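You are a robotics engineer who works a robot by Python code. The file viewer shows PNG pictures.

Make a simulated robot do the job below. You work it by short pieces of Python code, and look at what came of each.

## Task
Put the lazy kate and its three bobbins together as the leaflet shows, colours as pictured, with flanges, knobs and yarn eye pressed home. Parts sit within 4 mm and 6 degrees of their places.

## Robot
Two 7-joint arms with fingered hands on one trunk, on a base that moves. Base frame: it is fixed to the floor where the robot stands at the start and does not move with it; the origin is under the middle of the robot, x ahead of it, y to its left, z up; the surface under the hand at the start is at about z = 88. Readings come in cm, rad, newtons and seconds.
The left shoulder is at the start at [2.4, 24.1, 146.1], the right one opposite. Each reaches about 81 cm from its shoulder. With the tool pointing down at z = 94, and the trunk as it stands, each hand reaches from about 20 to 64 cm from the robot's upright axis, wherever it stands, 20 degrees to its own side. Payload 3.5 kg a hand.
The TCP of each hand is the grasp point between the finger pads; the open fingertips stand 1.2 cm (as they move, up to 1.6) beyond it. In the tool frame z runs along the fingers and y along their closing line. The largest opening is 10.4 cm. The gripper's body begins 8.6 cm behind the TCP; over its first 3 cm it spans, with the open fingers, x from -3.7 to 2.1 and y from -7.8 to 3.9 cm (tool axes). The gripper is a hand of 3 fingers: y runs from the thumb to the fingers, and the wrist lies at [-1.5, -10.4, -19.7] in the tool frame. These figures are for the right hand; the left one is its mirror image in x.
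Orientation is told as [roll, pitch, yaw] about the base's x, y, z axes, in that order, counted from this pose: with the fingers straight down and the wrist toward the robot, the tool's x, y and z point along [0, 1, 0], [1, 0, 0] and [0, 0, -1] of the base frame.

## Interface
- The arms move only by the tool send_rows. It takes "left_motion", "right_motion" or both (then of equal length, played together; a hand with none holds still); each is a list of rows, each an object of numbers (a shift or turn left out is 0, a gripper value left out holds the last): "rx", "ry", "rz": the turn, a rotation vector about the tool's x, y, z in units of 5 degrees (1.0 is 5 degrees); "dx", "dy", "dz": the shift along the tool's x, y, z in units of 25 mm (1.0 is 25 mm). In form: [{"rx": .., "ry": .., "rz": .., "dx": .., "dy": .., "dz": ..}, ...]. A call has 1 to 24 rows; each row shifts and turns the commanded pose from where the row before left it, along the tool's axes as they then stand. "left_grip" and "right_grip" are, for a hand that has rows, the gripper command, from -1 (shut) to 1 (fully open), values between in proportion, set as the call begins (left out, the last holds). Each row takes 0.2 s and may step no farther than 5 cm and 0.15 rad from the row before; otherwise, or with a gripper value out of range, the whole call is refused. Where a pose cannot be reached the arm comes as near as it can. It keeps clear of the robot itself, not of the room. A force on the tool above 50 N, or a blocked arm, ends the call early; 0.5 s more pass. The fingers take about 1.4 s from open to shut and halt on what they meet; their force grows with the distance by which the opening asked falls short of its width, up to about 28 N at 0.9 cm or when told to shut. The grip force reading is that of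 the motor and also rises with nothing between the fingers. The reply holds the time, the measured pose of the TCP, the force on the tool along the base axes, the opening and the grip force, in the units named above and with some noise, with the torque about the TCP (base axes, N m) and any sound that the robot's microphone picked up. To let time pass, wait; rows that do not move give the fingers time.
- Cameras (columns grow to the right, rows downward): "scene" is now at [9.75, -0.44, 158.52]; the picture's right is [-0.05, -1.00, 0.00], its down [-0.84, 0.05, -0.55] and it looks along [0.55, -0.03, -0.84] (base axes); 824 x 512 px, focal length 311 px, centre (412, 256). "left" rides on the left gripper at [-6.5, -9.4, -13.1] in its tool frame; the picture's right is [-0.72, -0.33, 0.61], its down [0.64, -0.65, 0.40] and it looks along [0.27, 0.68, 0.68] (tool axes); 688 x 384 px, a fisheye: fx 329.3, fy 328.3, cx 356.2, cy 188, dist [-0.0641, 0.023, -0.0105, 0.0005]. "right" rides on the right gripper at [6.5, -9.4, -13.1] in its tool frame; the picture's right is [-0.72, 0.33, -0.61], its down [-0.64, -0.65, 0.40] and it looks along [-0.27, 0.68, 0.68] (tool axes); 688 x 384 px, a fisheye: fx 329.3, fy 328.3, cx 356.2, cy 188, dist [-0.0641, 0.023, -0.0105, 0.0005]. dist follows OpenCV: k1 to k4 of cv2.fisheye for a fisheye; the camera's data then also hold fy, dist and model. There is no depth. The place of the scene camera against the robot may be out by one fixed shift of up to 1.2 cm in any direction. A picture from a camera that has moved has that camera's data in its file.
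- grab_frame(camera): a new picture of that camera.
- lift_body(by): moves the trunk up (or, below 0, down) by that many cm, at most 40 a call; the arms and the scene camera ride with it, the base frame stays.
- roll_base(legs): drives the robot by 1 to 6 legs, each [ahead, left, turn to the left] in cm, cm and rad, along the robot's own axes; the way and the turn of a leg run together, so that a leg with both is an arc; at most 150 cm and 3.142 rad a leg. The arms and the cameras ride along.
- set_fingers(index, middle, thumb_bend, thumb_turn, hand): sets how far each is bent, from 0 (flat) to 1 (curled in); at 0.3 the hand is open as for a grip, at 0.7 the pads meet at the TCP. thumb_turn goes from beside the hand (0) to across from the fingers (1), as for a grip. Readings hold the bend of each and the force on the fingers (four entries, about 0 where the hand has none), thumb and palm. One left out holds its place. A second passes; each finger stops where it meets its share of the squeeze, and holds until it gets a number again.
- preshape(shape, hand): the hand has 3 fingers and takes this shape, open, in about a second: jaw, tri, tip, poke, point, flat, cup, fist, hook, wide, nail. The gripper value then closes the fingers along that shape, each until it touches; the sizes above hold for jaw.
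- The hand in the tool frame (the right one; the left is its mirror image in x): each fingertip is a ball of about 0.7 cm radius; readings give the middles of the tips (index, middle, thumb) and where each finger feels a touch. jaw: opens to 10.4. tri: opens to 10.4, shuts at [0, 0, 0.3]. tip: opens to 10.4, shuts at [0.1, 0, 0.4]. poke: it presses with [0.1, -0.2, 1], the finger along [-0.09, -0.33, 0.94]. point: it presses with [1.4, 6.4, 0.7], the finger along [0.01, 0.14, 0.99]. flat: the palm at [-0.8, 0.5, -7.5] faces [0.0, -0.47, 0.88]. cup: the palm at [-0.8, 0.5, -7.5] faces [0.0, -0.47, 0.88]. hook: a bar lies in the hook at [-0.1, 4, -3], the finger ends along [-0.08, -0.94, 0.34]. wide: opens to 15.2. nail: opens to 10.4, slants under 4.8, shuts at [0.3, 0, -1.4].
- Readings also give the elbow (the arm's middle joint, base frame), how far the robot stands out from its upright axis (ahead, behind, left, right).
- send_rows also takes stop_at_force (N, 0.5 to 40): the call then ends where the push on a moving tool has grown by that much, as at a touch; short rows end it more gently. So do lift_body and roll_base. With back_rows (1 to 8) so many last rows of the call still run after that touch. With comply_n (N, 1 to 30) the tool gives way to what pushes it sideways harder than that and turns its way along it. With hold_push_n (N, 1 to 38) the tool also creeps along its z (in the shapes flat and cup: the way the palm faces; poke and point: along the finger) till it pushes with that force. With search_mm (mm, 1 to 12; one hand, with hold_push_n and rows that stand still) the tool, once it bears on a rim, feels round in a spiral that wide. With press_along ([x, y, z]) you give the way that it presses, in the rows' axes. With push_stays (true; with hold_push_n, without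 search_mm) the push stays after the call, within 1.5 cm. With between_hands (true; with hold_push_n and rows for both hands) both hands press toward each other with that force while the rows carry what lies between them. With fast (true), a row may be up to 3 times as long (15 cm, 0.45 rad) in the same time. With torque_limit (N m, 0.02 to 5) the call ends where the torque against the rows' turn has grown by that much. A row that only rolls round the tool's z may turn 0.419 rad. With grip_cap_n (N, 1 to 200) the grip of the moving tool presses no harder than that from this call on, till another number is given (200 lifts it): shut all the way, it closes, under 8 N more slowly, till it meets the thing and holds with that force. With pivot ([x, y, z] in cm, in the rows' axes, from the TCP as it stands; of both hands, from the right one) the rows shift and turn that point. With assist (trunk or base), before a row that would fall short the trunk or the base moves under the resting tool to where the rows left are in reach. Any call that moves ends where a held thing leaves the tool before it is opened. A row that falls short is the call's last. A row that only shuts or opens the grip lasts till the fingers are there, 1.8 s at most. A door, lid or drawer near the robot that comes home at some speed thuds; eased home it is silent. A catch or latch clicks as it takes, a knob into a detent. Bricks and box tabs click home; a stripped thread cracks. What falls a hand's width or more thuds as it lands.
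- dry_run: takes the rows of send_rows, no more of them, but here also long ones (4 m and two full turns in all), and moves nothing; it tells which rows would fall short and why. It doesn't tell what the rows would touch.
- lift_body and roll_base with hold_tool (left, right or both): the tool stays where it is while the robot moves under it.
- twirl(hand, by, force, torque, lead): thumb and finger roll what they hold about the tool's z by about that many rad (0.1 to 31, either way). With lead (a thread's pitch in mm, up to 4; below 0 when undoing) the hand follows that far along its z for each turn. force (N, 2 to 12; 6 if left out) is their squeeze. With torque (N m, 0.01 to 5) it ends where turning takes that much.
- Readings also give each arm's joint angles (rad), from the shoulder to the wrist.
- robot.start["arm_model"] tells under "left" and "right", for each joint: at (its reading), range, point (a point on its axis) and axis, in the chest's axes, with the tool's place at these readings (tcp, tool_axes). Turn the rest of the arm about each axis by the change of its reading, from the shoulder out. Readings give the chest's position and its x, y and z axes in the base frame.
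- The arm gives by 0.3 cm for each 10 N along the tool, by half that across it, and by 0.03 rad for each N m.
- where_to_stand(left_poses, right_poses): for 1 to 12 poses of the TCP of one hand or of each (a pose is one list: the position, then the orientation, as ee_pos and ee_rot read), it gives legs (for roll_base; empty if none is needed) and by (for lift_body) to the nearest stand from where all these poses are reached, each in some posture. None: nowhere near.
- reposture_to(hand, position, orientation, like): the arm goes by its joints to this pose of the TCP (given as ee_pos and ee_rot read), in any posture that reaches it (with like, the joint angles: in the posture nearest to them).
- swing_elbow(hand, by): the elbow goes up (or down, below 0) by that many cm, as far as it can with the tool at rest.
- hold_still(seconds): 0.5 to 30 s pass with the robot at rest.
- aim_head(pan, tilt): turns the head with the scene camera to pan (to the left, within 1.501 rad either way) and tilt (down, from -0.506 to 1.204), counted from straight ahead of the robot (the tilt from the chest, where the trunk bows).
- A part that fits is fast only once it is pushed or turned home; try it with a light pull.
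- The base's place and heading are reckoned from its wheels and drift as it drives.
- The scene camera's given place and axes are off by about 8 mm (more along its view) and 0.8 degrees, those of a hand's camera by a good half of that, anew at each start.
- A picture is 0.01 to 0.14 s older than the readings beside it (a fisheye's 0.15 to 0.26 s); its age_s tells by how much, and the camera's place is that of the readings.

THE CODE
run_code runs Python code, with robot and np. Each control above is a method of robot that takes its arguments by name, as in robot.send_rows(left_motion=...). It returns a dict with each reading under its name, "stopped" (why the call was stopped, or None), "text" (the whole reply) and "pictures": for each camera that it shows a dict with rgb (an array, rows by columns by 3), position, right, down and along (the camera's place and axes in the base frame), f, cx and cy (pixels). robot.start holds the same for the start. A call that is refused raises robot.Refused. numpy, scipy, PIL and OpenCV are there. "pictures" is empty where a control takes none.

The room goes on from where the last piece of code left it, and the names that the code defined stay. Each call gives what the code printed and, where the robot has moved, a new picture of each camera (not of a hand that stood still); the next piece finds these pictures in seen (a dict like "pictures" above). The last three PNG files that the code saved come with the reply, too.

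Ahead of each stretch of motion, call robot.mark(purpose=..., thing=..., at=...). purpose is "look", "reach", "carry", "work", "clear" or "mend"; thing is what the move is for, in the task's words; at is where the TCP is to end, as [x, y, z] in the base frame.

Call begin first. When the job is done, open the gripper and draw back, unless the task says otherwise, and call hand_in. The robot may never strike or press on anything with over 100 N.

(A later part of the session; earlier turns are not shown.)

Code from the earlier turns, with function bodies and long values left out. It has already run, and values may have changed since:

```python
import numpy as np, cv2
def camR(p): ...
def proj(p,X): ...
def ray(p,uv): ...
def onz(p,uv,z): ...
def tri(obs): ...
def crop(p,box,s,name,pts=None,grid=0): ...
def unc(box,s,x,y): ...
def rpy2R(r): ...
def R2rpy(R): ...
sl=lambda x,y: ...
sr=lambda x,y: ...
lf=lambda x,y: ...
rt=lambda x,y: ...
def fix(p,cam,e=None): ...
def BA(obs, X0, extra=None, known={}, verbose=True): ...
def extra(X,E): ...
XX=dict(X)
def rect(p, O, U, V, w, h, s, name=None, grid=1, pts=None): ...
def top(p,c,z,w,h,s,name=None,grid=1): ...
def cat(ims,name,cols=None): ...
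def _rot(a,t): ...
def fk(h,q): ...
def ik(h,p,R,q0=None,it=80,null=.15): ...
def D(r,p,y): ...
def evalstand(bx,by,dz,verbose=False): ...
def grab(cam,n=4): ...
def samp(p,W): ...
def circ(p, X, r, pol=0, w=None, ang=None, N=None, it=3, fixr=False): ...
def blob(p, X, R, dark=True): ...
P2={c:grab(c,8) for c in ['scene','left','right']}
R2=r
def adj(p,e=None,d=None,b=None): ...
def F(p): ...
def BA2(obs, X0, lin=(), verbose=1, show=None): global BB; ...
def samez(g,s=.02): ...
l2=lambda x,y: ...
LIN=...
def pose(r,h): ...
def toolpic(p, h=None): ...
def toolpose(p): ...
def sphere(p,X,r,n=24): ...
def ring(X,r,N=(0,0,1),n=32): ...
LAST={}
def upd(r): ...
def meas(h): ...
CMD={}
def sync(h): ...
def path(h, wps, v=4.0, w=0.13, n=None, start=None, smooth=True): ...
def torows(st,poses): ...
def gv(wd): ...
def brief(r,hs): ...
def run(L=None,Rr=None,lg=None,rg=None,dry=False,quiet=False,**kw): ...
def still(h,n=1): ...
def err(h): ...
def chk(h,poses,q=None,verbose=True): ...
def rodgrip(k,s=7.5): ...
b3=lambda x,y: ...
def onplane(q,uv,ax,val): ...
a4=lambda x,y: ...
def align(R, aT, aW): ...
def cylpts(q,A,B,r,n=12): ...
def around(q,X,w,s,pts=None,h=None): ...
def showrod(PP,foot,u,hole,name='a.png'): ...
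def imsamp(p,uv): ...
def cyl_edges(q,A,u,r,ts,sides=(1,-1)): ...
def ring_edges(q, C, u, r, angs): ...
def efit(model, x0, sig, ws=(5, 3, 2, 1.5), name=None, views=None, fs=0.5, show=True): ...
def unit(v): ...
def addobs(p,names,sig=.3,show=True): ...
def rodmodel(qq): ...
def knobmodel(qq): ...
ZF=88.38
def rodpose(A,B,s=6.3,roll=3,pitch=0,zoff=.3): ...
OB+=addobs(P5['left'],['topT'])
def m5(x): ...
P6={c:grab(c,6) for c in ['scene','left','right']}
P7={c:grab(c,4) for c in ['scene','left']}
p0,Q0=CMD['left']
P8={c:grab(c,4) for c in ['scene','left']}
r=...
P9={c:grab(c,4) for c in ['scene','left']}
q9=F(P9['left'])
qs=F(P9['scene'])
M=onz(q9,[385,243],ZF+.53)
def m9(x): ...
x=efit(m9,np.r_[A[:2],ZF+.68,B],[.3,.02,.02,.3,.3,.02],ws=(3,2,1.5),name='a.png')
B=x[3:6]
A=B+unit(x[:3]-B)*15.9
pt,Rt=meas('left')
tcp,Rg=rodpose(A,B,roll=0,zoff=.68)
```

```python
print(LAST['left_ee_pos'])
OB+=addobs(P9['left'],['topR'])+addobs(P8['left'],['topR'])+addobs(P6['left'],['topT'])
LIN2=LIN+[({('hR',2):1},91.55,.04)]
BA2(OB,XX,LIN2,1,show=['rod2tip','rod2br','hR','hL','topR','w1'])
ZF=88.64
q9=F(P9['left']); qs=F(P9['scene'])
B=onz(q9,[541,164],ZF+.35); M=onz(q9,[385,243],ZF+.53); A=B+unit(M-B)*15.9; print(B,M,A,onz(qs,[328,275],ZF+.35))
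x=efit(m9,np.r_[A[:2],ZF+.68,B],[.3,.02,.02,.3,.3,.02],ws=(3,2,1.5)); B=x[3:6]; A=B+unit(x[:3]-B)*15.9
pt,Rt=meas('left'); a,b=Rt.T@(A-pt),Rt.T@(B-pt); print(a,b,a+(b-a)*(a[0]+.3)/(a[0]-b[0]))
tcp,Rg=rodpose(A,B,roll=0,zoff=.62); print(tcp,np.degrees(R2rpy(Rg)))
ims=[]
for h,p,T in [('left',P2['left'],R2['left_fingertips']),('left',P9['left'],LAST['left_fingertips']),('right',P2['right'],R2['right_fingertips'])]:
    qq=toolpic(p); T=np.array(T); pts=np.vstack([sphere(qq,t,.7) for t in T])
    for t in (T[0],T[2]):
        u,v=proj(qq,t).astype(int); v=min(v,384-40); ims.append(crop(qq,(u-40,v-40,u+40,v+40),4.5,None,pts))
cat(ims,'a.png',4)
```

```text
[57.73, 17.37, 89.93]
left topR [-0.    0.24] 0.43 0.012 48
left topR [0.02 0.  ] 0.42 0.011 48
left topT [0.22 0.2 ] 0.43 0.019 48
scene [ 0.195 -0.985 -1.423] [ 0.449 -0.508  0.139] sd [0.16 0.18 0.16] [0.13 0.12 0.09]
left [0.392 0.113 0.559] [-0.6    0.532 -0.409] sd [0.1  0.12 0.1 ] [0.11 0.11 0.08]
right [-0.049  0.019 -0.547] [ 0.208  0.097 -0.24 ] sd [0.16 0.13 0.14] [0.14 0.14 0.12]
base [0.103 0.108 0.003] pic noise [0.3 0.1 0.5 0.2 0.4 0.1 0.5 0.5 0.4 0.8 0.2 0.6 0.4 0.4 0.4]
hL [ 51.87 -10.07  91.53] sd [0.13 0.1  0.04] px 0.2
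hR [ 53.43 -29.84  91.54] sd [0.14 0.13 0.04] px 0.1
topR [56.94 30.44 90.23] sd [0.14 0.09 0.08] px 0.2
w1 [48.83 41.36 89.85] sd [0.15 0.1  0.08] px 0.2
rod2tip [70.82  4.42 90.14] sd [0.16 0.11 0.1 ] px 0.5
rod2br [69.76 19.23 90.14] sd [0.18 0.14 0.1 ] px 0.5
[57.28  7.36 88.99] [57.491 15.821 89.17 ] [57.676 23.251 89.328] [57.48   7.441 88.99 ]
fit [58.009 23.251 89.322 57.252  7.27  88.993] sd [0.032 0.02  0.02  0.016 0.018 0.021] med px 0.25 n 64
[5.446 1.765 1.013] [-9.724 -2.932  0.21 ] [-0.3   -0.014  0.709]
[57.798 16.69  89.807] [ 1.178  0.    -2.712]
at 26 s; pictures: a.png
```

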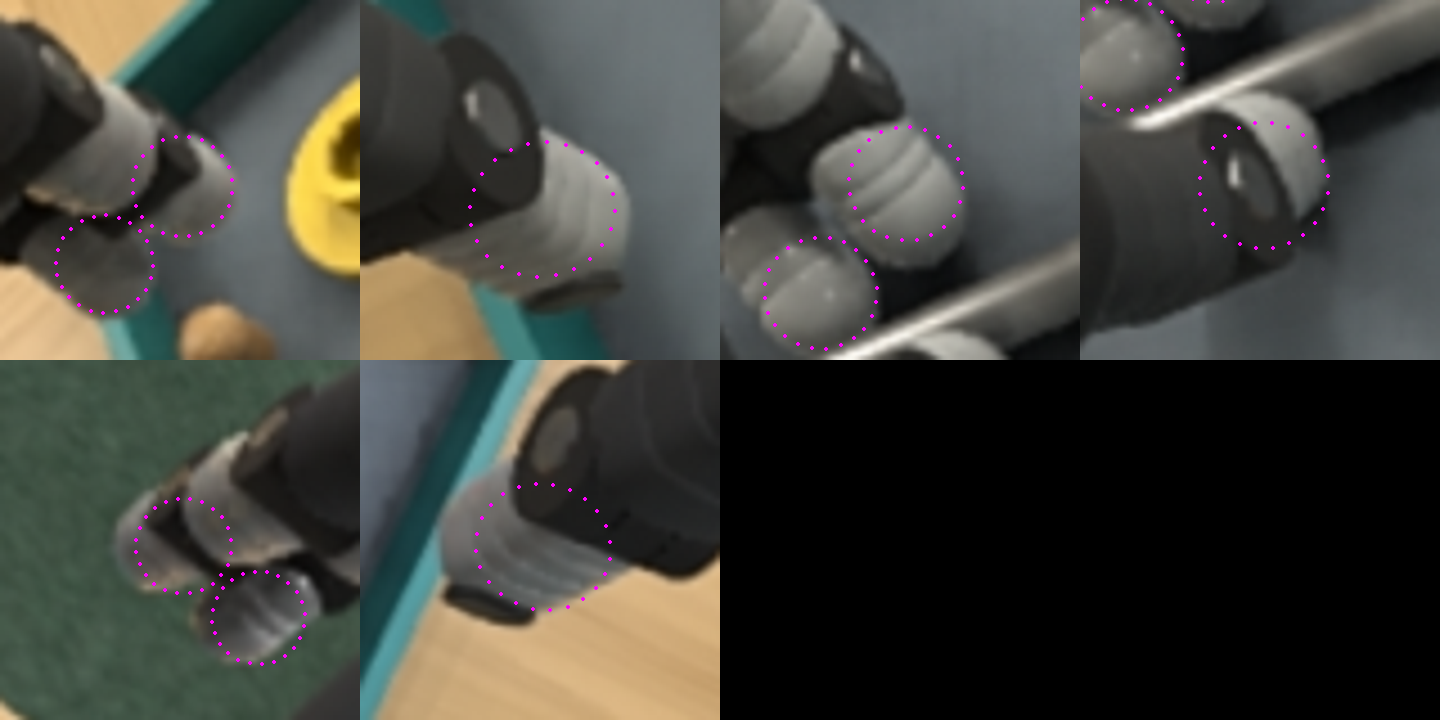

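```python
tcp=np.array([57.85,16.85,89.85])
p0,Q0=CMD['left']
L=path('left',[((p0+tcp)/2+[0,0,.45],D(2.5,0,6)),(tcp,Rg)],v=1,w=.09)
r=run(L+[L[-1]]); print(err('left'),r['left_fingertips'],r.get('left_touch'))
r=run(still('left',1),lg=-1,grip_cap_n=7); print(err('left'),r['left_fingertips'],r.get('left_touch'))
p=grab('left'); crop(p,(230,80,600,384),3.5,'a.png',grid=10)
```

```text
t 27.4 stopped None
 left pos [57.76, 16.7, 89.83] rpy [ 1.3  0.  -2.8] F [0.5, -0.1, 0.4] T [-0.02, 0.0, 0.03] w 2.43 gf 0.0 ff [0.0, 0.0, 0.1, 0.0, 0.0, 0.0]
 left joints allow a turn about the tool's z of: [3.665, -1.745]
(array([ 0.049, -0.123,  0.053]), array([ 0.19,  0.08, -0.08])) [[-0.69, 1.79, 0.35], [1.17, 1.8, 0.34], [-0.04, -1.91, 0.26]] None
t 28.9 stopped None
 left pos [57.78, 16.68, 89.87] rpy [ 1.3 -0.1 -2.8] F [-0.8, -0.4, 0.9] T [0.0, 0.04, 0.01] w 0.6 gf 5.5 ff [1.3, 0.0, 0.0, 0.1, 0.6, 0.0]
 left_mean force: [0.29, 0.0, 0.17]
 left_touch: [[-0.66, 0.0, 0.68], None, [0.0, -0.68, 0.55]]
 right_mean force: [0.25, 0.03, 0.04]
 left joints allow a turn about the tool's z of: [3.665, -1.745]
(array([ 0.075, -0.143,  0.088]), array([ 0.17,  0.04, -0.05])) [[-0.62, 0.52, 0.38], [1.12, 0.82, 0.29], [-0.05, -1.4, 0.29]] [[-0.66, 0.0, 0.68], None, [0.0, -0.68, 0.55]]
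at 29 s; pictures: scene, left, a.png
```

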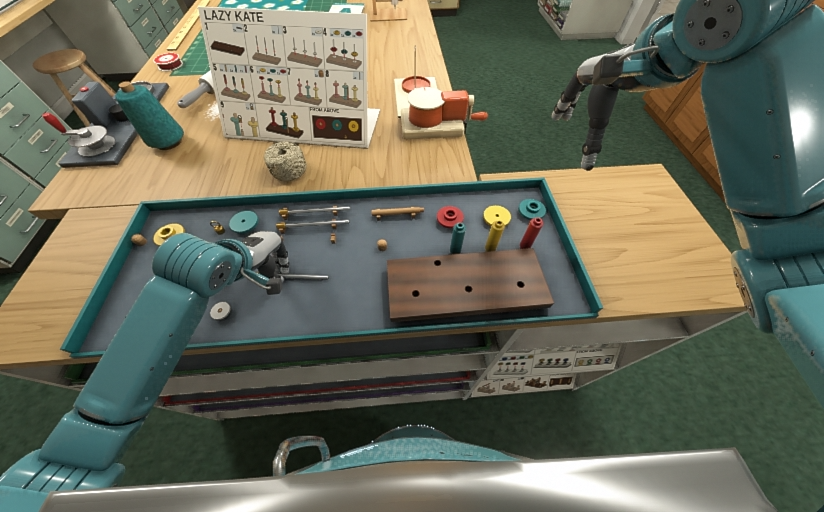

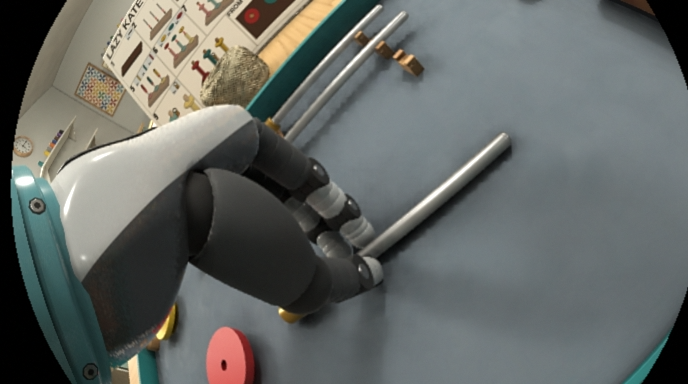

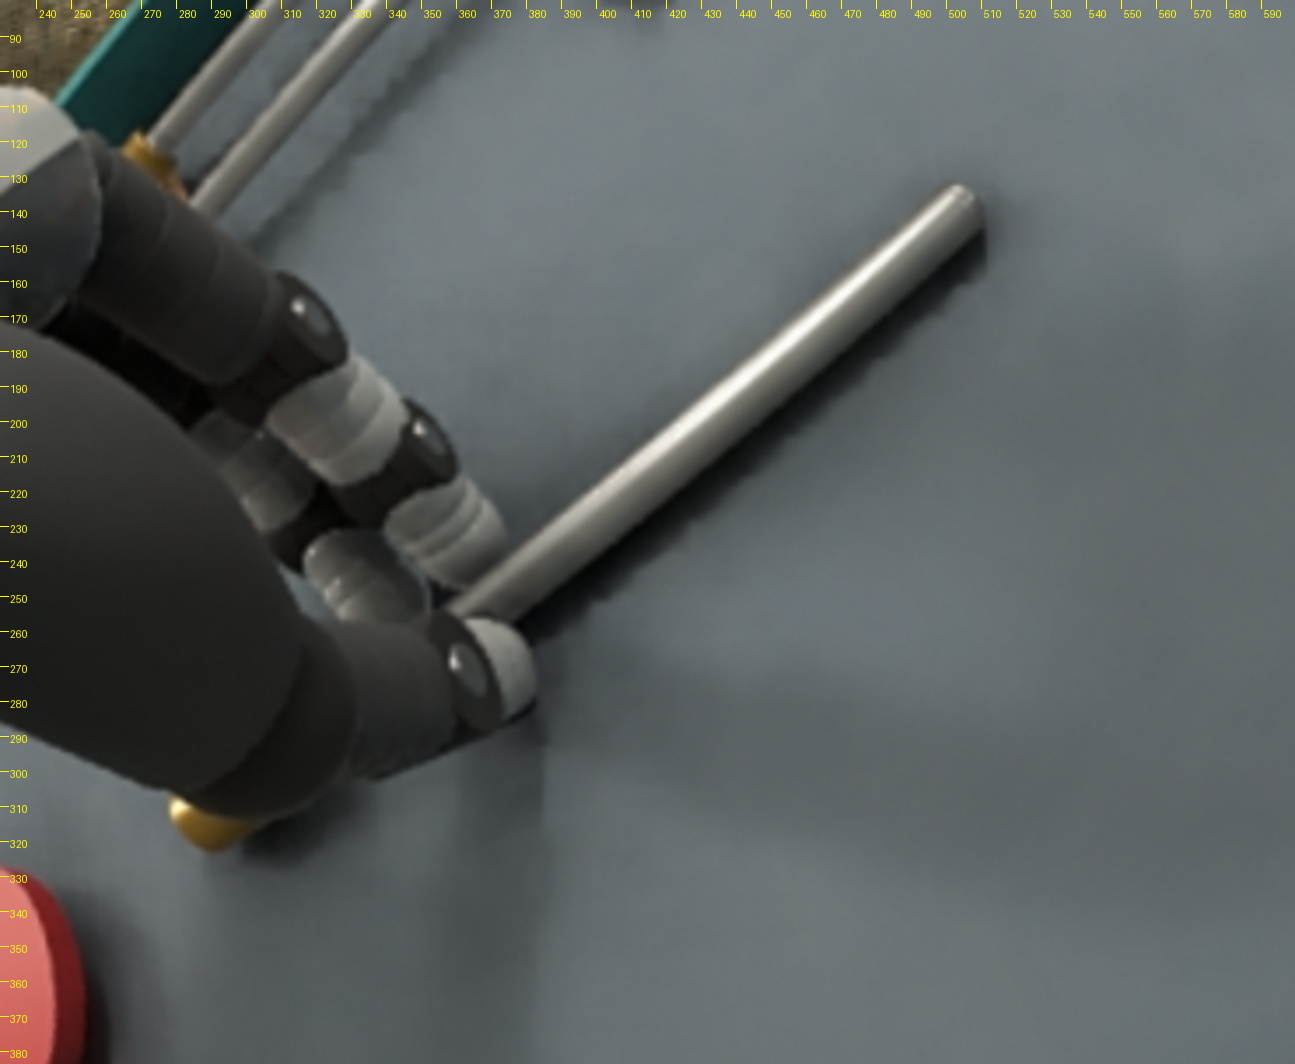

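```python
r=run(still('left',3),lg=-1,grip_cap_n=14); print(err('left'),r['left_fingertips'],r.get('left_touch'))
p=grab('left'); crop(p,(260,180,440,330),6,'a.png',grid=10)
```

```text
t 29.7 stopped None
 left pos [57.82, 16.8, 90.08] rpy [ 1.3 -0.1 -2.8] F [-0.2, -0.9, 2.1] T [-0.06, 0.05, -0.04] w 0.4 gf 13.9 ff [7.0, 4.1, 0.1, 0.1, 11.2, 0.0]
 left_mean force: [-0.4, -0.09, 1.27]
 left_touch: [[-0.49, 0.13, 0.52], [1.09, 0.17, 0.5], [0.0, -0.56, 0.45]]
 right_mean force: [-0.26, 0.07, -0.06]
 left joints allow a turn about the tool's z of: [3.665, -1.745]
(array([ 0.051, -0.168,  0.11 ]), array([ 0.16,  0.02, -0.08])) [[-0.52, 0.55, 0.26], [1.06, 0.54, 0.25], [-0.06, -1.03, 0.21]] [[-0.49, 0.13, 0.52], [1.09, 0.17, 0.5], [0.0, -0.56, 0.45]]
at 30 s; pictures: scene, a.png
```

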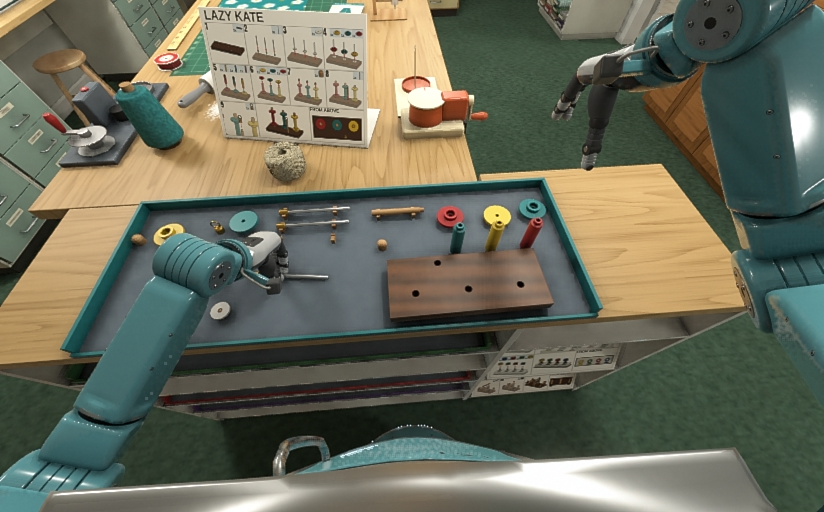

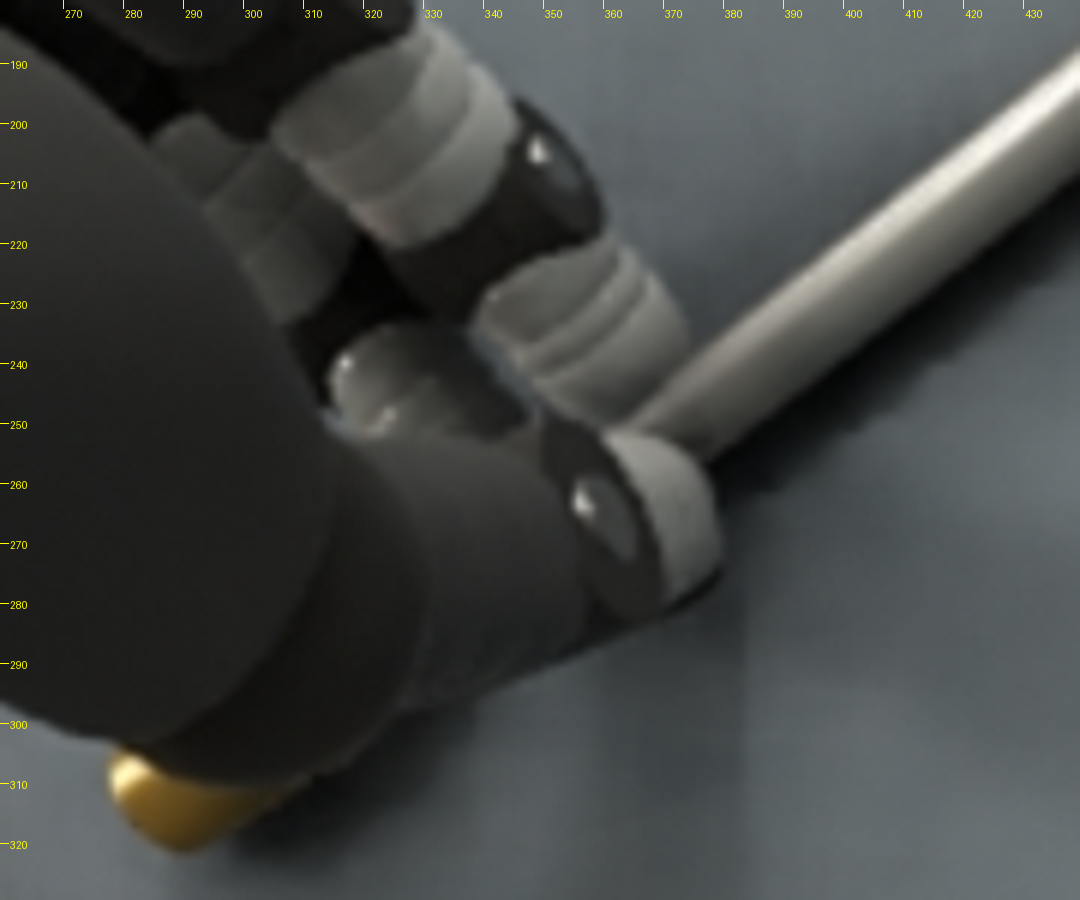

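```python
pa=grab('left')
p0,Q0=CMD['left']
r=run(path('left',[(p0+[0,0,2],Q0)],v=.7)+[(p0+[0,0,2],Q0)]*2); print(err('left'),r['left_fingertips'],r.get('left_touch'),r['left_mean force'])
pb=grab('left'); cat([crop(p,(260,110,540,330),3,None,grid=10) for p in (pa,pb)],'a.png',2)
```

```text
t 30.9 stopped stopped in row 4 (left hand): the held thing left the tool; the commanded pose is now the measured one
 left pos [57.67, 16.93, 91.04] rpy [ 1.3  0.  -2.8] F [0.9, 0.7, 0.2] T [-0.02, -0.01, 0.01] w 0.0 gf 7.4 ff [0.0, 0.0, 0.0, 0.0, 0.0, 0.1]
 left joints allow a turn about the tool's z of: [3.665, -1.745]
 stopped in row 4 (left hand): the held thing left the tool; the commanded pose is now the measured one
Traceback (most recent call last):
  File "code33", line 4, in <module>
    r=run(path('left',[(p0+[0,0,2],Q0)],v=.7)+[(p0+[0,0,2],Q0)]*2); print(err('left'),r['left_fingertips'],r.get('left_touch'),r['left_mean force'])
                                                                                                                               ~^^^^^^^^^^^^^^^^^^^
KeyError: 'left_mean force'
at 31 s; pictures: scene, left
```

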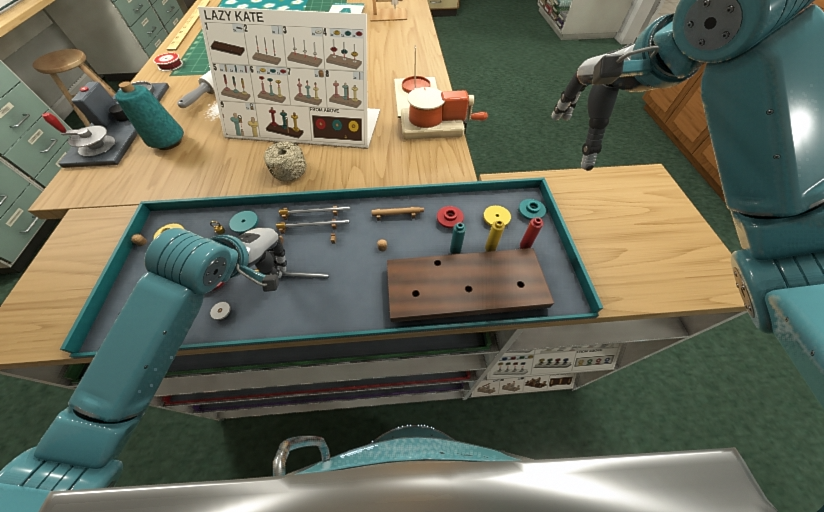

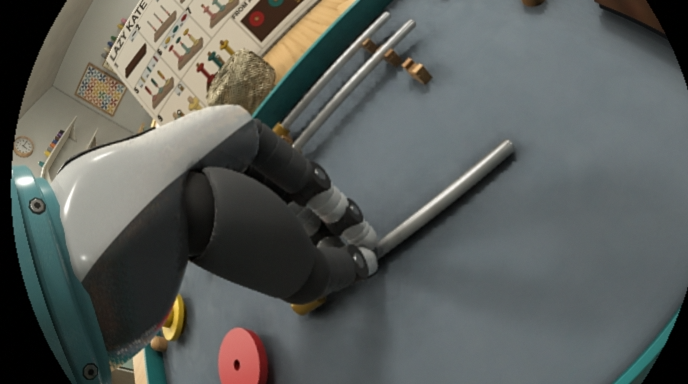

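```python
p0,Q0=CMD['left']
r=run(path('left',[(p0+[0,0,1.2],Q0)],v=1.2),lg=gv(2),quiet=True)
r=upd(robot.preshape(shape='nail',hand='left')); print(r['left_fingertips'],r['left_bend'],r['left_gripper_width'])
r=run(still('left',1),lg=gv(1.8)); print(r['left_fingertips'],r['left_bend'],err('left'))
P10={c:grab(c,4) for c in ['scene','left']}
qt=toolpic(P10['left'])
crop(P10['left'],(200,80,570,384),3.5,'a.png',np.vstack([sphere(qt,t,.7) for t in np.array(r['left_fingertips'])]),grid=10)
crop(P10['scene'],(210,210,340,305),9,'b.png',grid=5)
```

```text
[[-0.01, 5.77, 0.21], [0.88, -0.46, -4.33], [0.08, -5.81, 0.26]] [0.31, 0.91, 0.33, 0.98] 9.38
t 35.3 stopped None
 left pos [57.74, 16.77, 92.27] rpy [ 1.3  0.  -2.8] F [0.1, 0.7, -0.7] T [0.02, -0.01, 0.0] w 1.91 gf 0.1 ff [0.0, 0.0, 0.0, 0.0, 0.0, 0.0]
 left_mean force: [-0.06, 0.1, 0.07]
 right_mean force: [0.06, -0.12, -0.13]
 left joints allow a turn about the tool's z of: [3.665, -1.571]
[[-0.29, 1.66, -1.46], [0.94, -0.39, -4.71], [-0.28, -1.75, -1.46]] [0.72, 0.93, 0.5, 1.0] (array([ 0.06 , -0.013, -0.024]), array([ 0.03, -0.07, -0.12]))
at 35 s; pictures: scene, left, a.png, b.png
```

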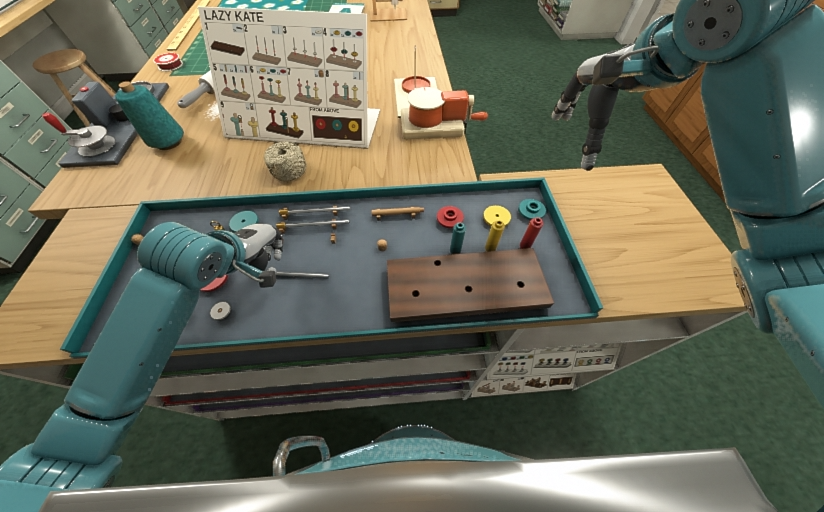

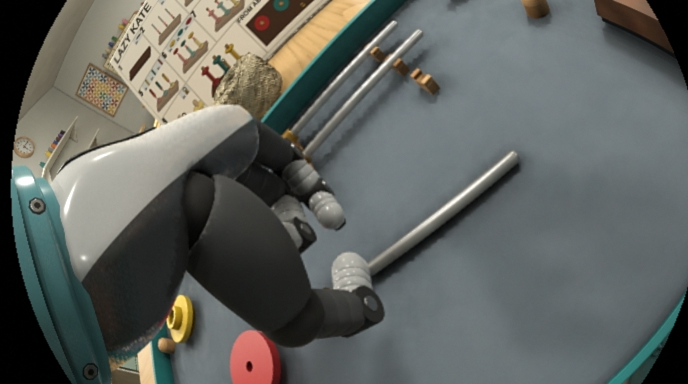

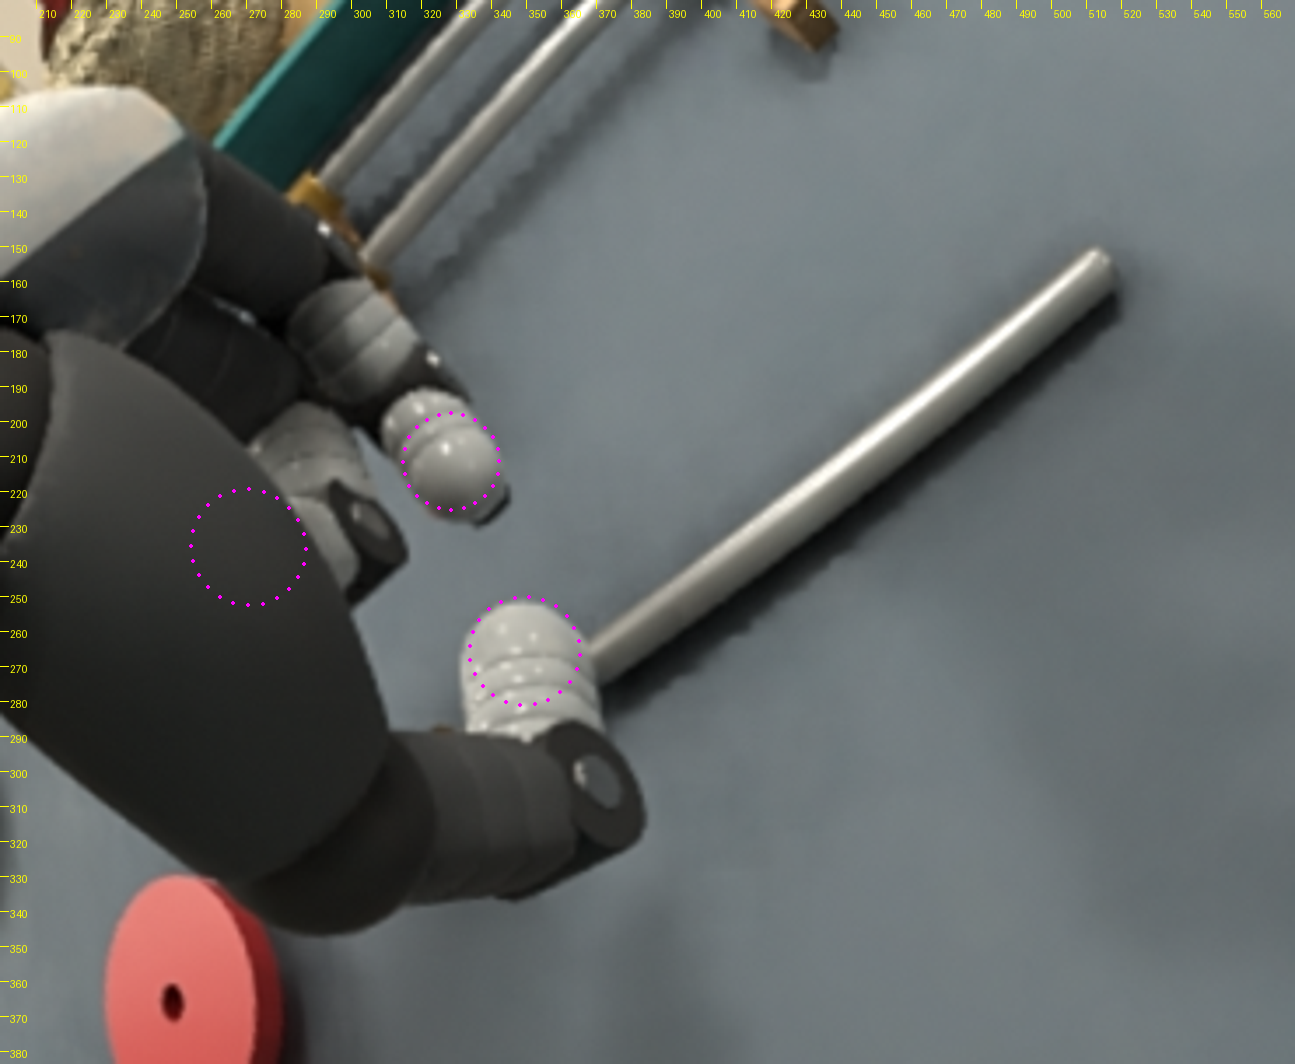

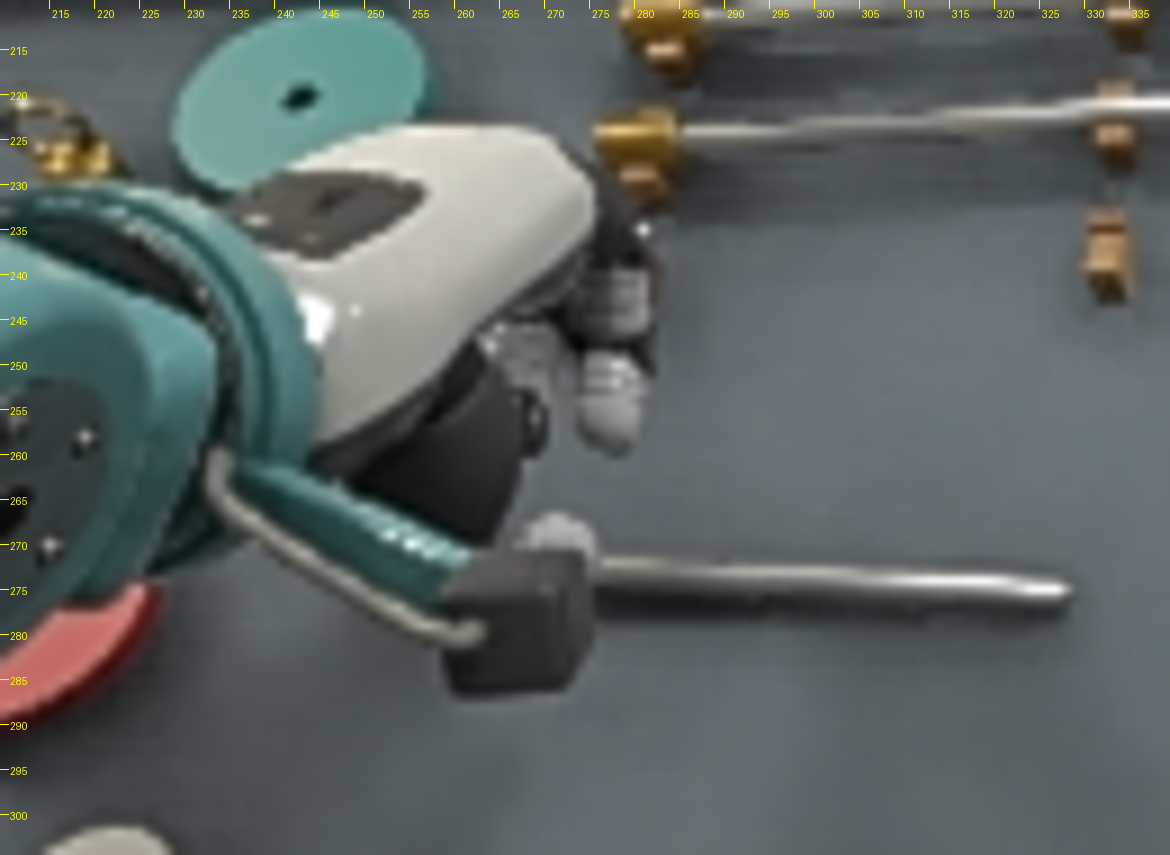

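```python
q9=F(P10['left']); qs=F(P10['scene'])
B=onz(q9,[516,155],ZF+.35); M=onz(q9,[385,258],ZF+.53); A=B+unit(M-B)*15.9
x=efit(m9,np.r_[A[:2],ZF+.68,B],[.3,.02,.02,.3,.3,.02],ws=(3,2,1.5)); B=x[3:6]; A=B+unit(x[:3]-B)*15.9
u=unit(A-B); yaw=np.degrees(np.arctan2(-u[0],u[1])); Rg=D(0.5,0,yaw); G=A-6.15*u
tcp=G-Rg@np.array([-.29,-.05,0]); tcp[2]=88.65; print(A,B,tcp,yaw)
qt=toolpic(P10['left']); print('thumb DIP',onplane(qt,[371,301],0,-1.1),'index nail',onplane(qt,[341,226],0,-.3),'idx DIP',onplane(qt,[324,183],0,-1.0))
robot.mark(purpose='mend',thing='first rod',at=[tcp[0],tcp[1],88.1])
r=run(path('left',[(tcp,Rg)],v=1.5),stop_at_force=4); print(err('left'),r.get('left_touch'))
r=run(still('left',3),hold_push_n=3); print(meas('left')[0],r['left_fingertips'],r.get('left_touch'))
p=grab('left'); crop(p,(260,150,480,350),5,'a.png',grid=10)
```

```text
fit [58.475 23.284 89.321 57.273  7.332 88.991] sd [0.062 0.02  0.02  0.02  0.028 0.02 ] med px 0.25 n 66
[58.467 23.183 89.319] [57.273  7.332 88.991] [58.077 17.337 88.65 ] -4.306745861440608
thumb DIP [-1.1   -4.295 -2.408] index nail [-0.3    0.929 -0.807] idx DIP [-1.     2.775 -2.096]
t 37.2 stopped None
 left pos [58.02, 17.07, 88.64] rpy [ 0.3  0.1 -4.3] F [0.0, -0.1, -0.2] T [0.02, 0.0, -0.01] w 1.87 gf 0.1 ff [0.0, 0.0, 0.0, 0.1, 0.0, 0.1]
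 left joints allow a turn about the tool's z of: [3.491, -1.92]
(array([-0.075, -0.14 , -0.126]), array([-0.03,  0.23,  0.03])) None
t 38.2 stopped None
 left pos [58.06, 17.27, 88.22] rpy [ 0.5  0.1 -4.2] F [-0.4, 0.2, 0.2] T [0.02, 0.0, -0.02] w 1.87 gf 0.0 ff [0.1, 0.0, 0.0, 0.1, 0.0, 0.1]
 left_mean force: [-0.01, 0.1, -0.07]
 right_mean force: [-0.03, 0.27, -0.15]
 left joints allow a turn about the tool's z of: [3.491, -1.92]
[58.044 17.23  88.252] [[-0.29, 1.66, -1.46], [0.94, -0.39, -4.71], [-0.26, -1.66, -1.49]] None
at 38 s; pictures: scene, left, a.png
```

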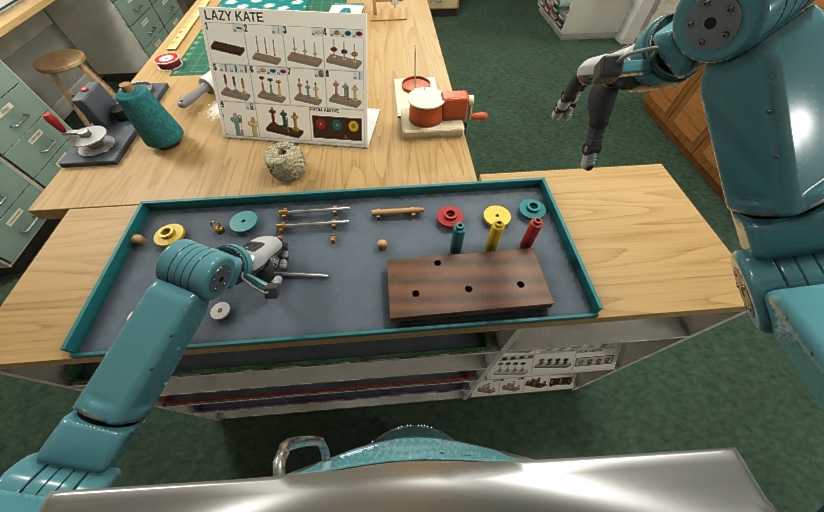

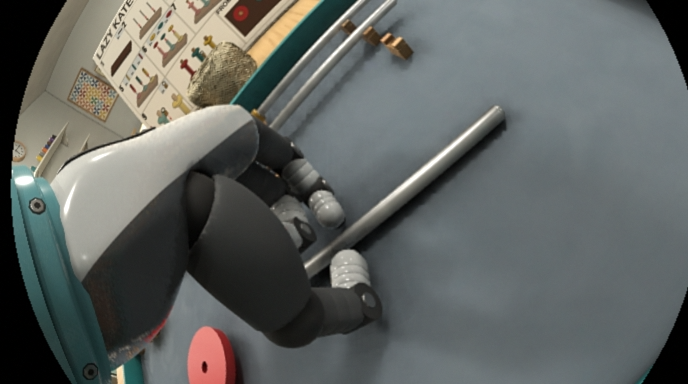

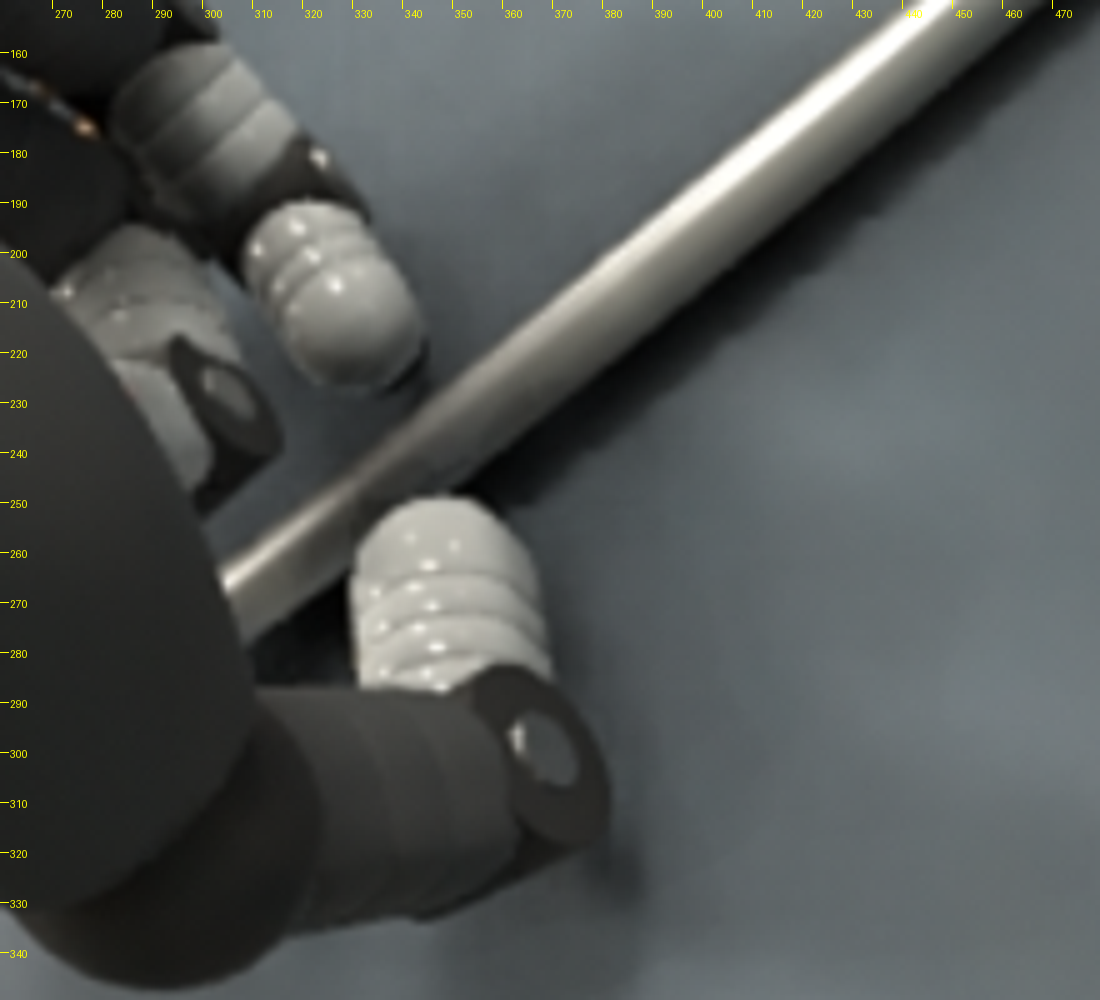

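```python
r=run(still('left',4),hold_push_n=3); print(meas('left')[0],r['left_fingertips'],r.get('left_touch'))
if r.get('left_touch'):
    r=run(still('left',4),lg=-1,hold_push_n=3,grip_cap_n=6); print(meas('left')[0],r['left_fingertips'],r.get('left_touch'))
p=grab('left'); crop(p,(260,150,480,350),5,'a.png',grid=10)
```

```text
t 39.5 stopped None
 left pos [58.17, 17.14, 87.98] rpy [ 0.3 -0.2 -4.2] F [1.2, 0.8, 4.4] T [-0.04, -0.07, 0.0] w 1.83 gf 0.1 ff [4.2, 0.0, 0.0, 0.0, 0.2, 0.0]
 left_mean force: [-0.02, 0.29, 1.78]
 left_touch: [[-0.64, 1.58, -0.75], None, None]
 right_mean force: [-0.08, -0.17, 0.01]
 left joints allow a turn about the tool's z of: [3.491, -2.094]
[58.201 17.116 87.918] [[-0.29, 1.66, -1.46], [0.94, -0.39, -4.71], [-0.26, -1.66, -1.49]] [[-0.64, 1.58, -0.75], None, None]
t 41.0 stopped None
 left pos [58.12, 17.12, 87.99] rpy [ 0.3  0.  -4.3] F [0.2, -0.3, 1.2] T [0.02, -0.02, 0.0] w 0.53 gf 5.5 ff [5.6, 0.0, 0.0, 0.1, 3.8, 0.0]
 left_mean force: [0.9, 0.12, 2.61]
 left_touch: [[-0.48, 0.56, -1.09], None, [-0.32, -0.49, -1.5]]
 right_mean force: [-0.09, -0.01, -0.17]
 left joints allow a turn about the tool's z of: [3.491, -2.094]
[58.037 17.093 87.957] [[-0.4, 0.78, -1.4], [0.76, -0.31, -5.19], [-0.28, -1.09, -1.58]] [[-0.48, 0.56, -1.09], None, [-0.32, -0.49, -1.5]]
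at 41 s; pictures: scene, left, a.png
```

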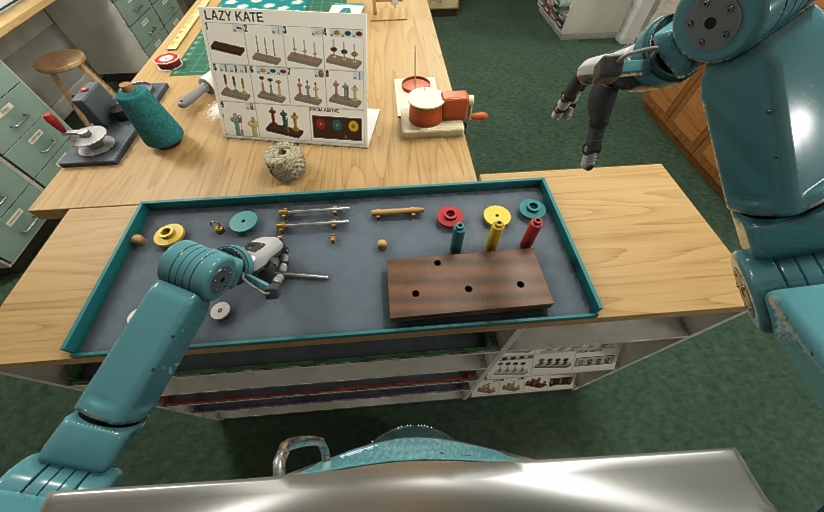

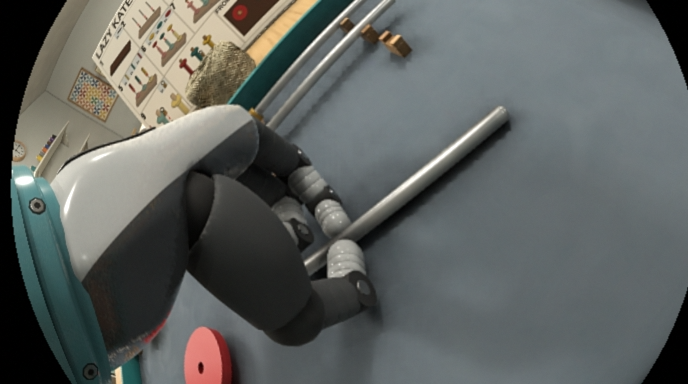

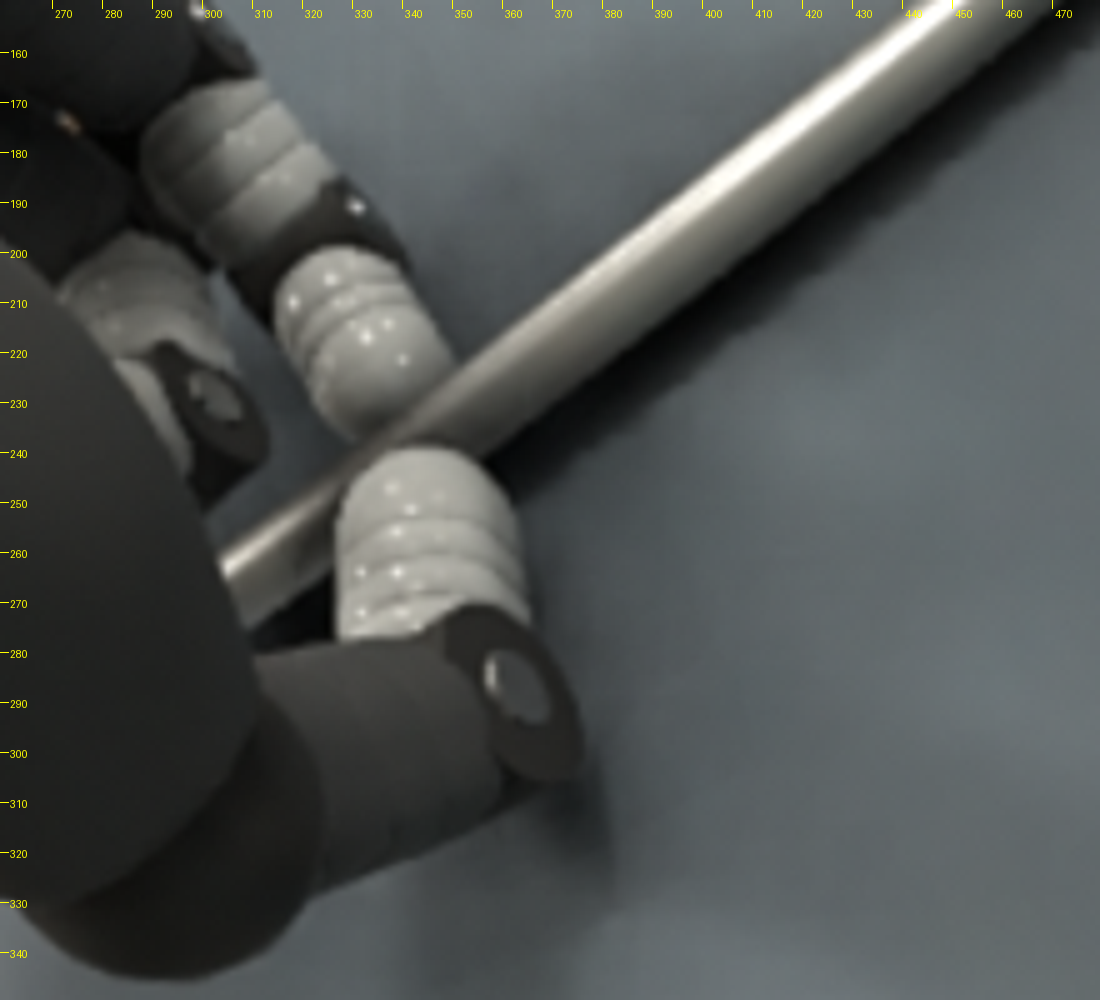

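```python
pa=grab('left')
p0,Q0=CMD['left']
r=run(path('left',[(p0+[0,0,2],Q0)],v=.7)+[(p0+[0,0,2],Q0)]*2); print(err('left'),r['left_fingertips'],r.get('left_touch'))
P11={c:grab(c,4) for c in ['scene','left']}; cat([crop(p,(260,90,540,330),2.6,None,grid=10) for p in (pa,P11['left'])],'a.png',2)
```

```text
t 42.4 stopped None
 left pos [58.07, 17.23, 89.87] rpy [ 0.3  0.2 -4.2] F [0.1, 0.5, -1.3] T [0.0, 0.01, 0.03] w 0.22 gf 5.5 ff [4.3, 0.1, 0.0, 0.0, 4.4, 0.0]
 left_mean force: [0.2, 0.55, -0.77]
 left_touch: [[-0.27, 0.2, -1.35], None, [-0.27, -0.51, -1.35]]
 right_mean force: [0.28, 0.08, 0.21]
 left joints allow a turn about the tool's z of: [3.491, -1.745]
(array([ 0.023,  0.077, -0.015]), array([ 0.11, -0.02,  0.12])) [[-0.45, 0.64, -1.26], [0.92, -0.2, -5.81], [-0.18, -1.1, -1.47]] [[-0.27, 0.2, -1.35], None, [-0.27, -0.51, -1.35]]
at 42 s; pictures: scene, left, a.png
```

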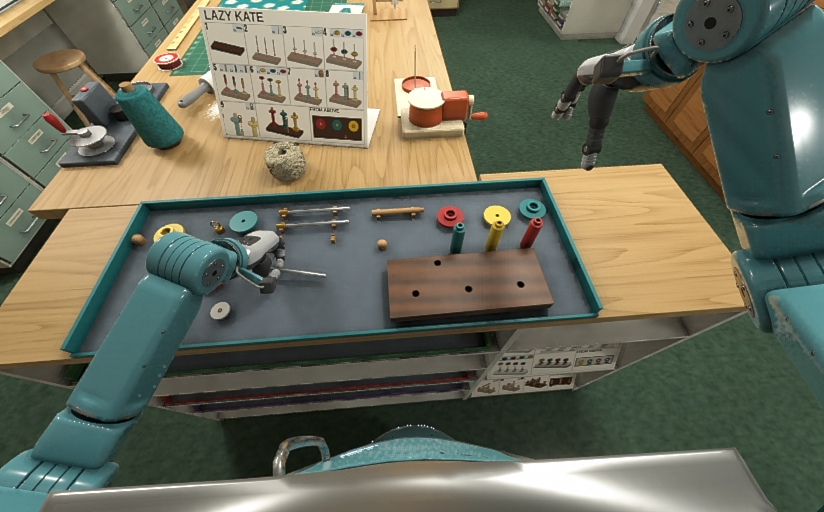

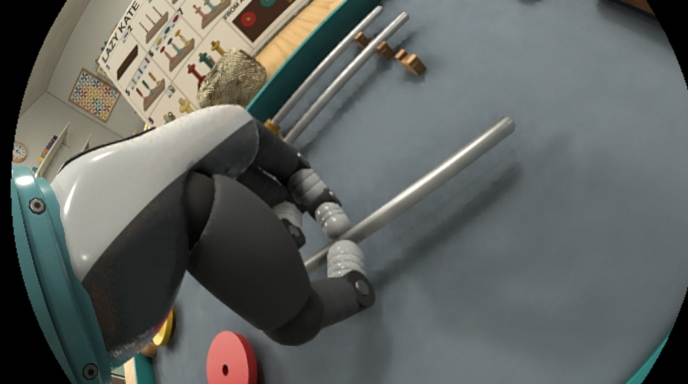

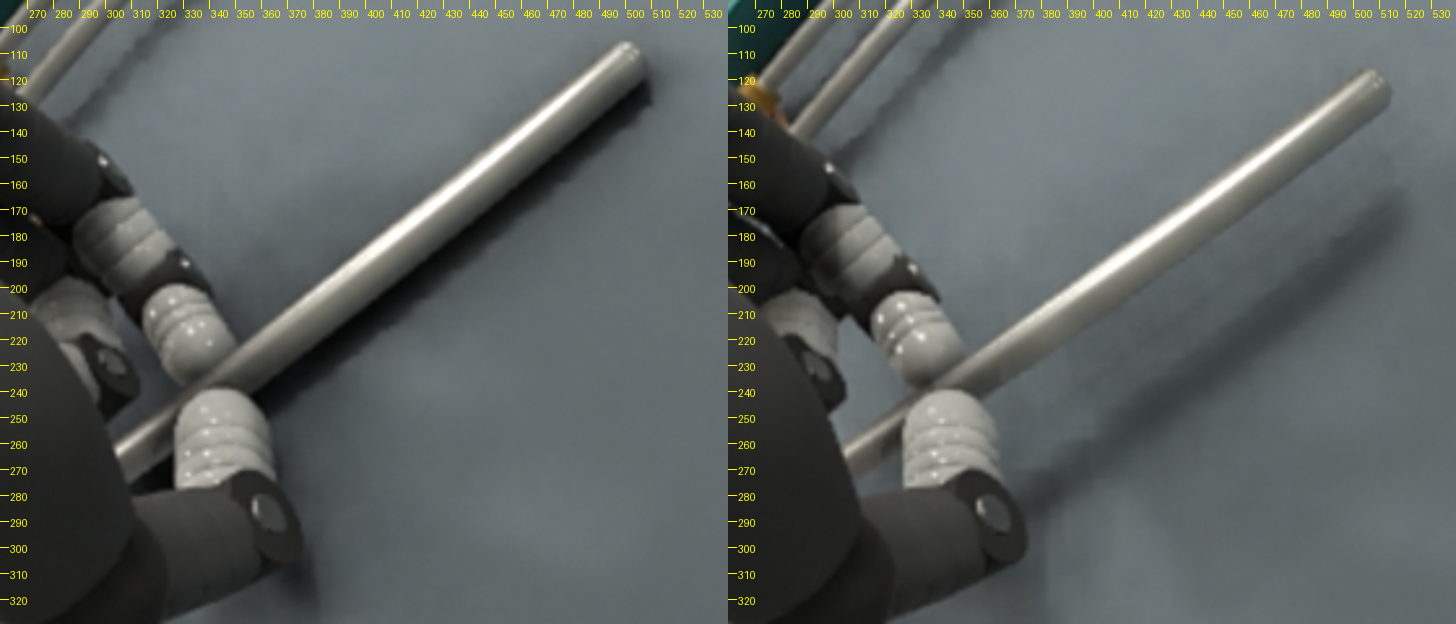

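```python
def rod_in_hand(p,pin,tipuv,dtip=9.75,extra=None,name='a.png',tmin=1.3):
    # rod through the pinch point; direction from the outline of its thin end
    qt=toolpic(p); d=ray(qt,tipuv); o=qt['position']-pin; b=o@d; disc=b*b-(o@o-dtip**2)
    c=[qt['position']+d*(-b+s*np.sqrt(max(disc,0))) for s in (1,-1)]; tip=min(c,key=lambda v:v[0]); print('tip candidates',c)
    return tip
pin=np.array([-.27,-.15,-1.35])
tipT=rod_in_hand(P11['left'],pin,[512,121]); 
qs=F(P11['scene']); ql=F(P11['left']); print(tri([(qs,[326,275.5]),(ql,[512,121])]))
pt,Rt=toolpose(P11['left'])
def mh(x):
    A=x[:3]; u=unit(x[3:6]-A); Lr=np.linalg.norm(x[3:6]-A)
    return [(ql,*cyl_edges(ql,A,u,.35,np.linspace(1.5,Lr-.6,24))),(ql,*cyl_edges(ql,A,u,.35,np.linspace(-2.3,-1.3,4))),(ql,*ring_edges(ql,x[3:6],u,.25,[150,180,210])),(qs,*cyl_edges(qs,A,u,.35,np.linspace(3,Lr-.6,12)))]
x=efit(mh,np.r_[pt+Rt@pin,pt+Rt@tipT],[.05,.05,.05,.5,.5,.5],ws=(4,2,1.5),name='a.png')
pinT=Rt.T@(x[:3]-pt); tipT=Rt.T@(x[3:6]-pt); uT=unit(pinT-tipT); footT=tipT+15.9*uT; print(pinT,tipT,uT,footT,np.linalg.norm(pinT-tipT))
```

```text
tip candidates [array([-9.966, -0.613, -0.438]), array([-8.761, -3.618, -4.657])]
(array([56.528,  7.346, 90.527]), [[-0.0, -0.2], [0.5, 0.4]])
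fit [57.865 16.904 91.034 56.469  7.283 90.522] sd [0.075 0.05  0.099 0.133 0.074 0.194] med px 0.30 n 74
[-0.271 -0.177 -1.094] [-9.971 -0.863 -0.656] [ 0.997  0.07  -0.045] [ 5.873  0.258 -1.371] 9.735048933285723
at 42 s; pictures: a.png
```

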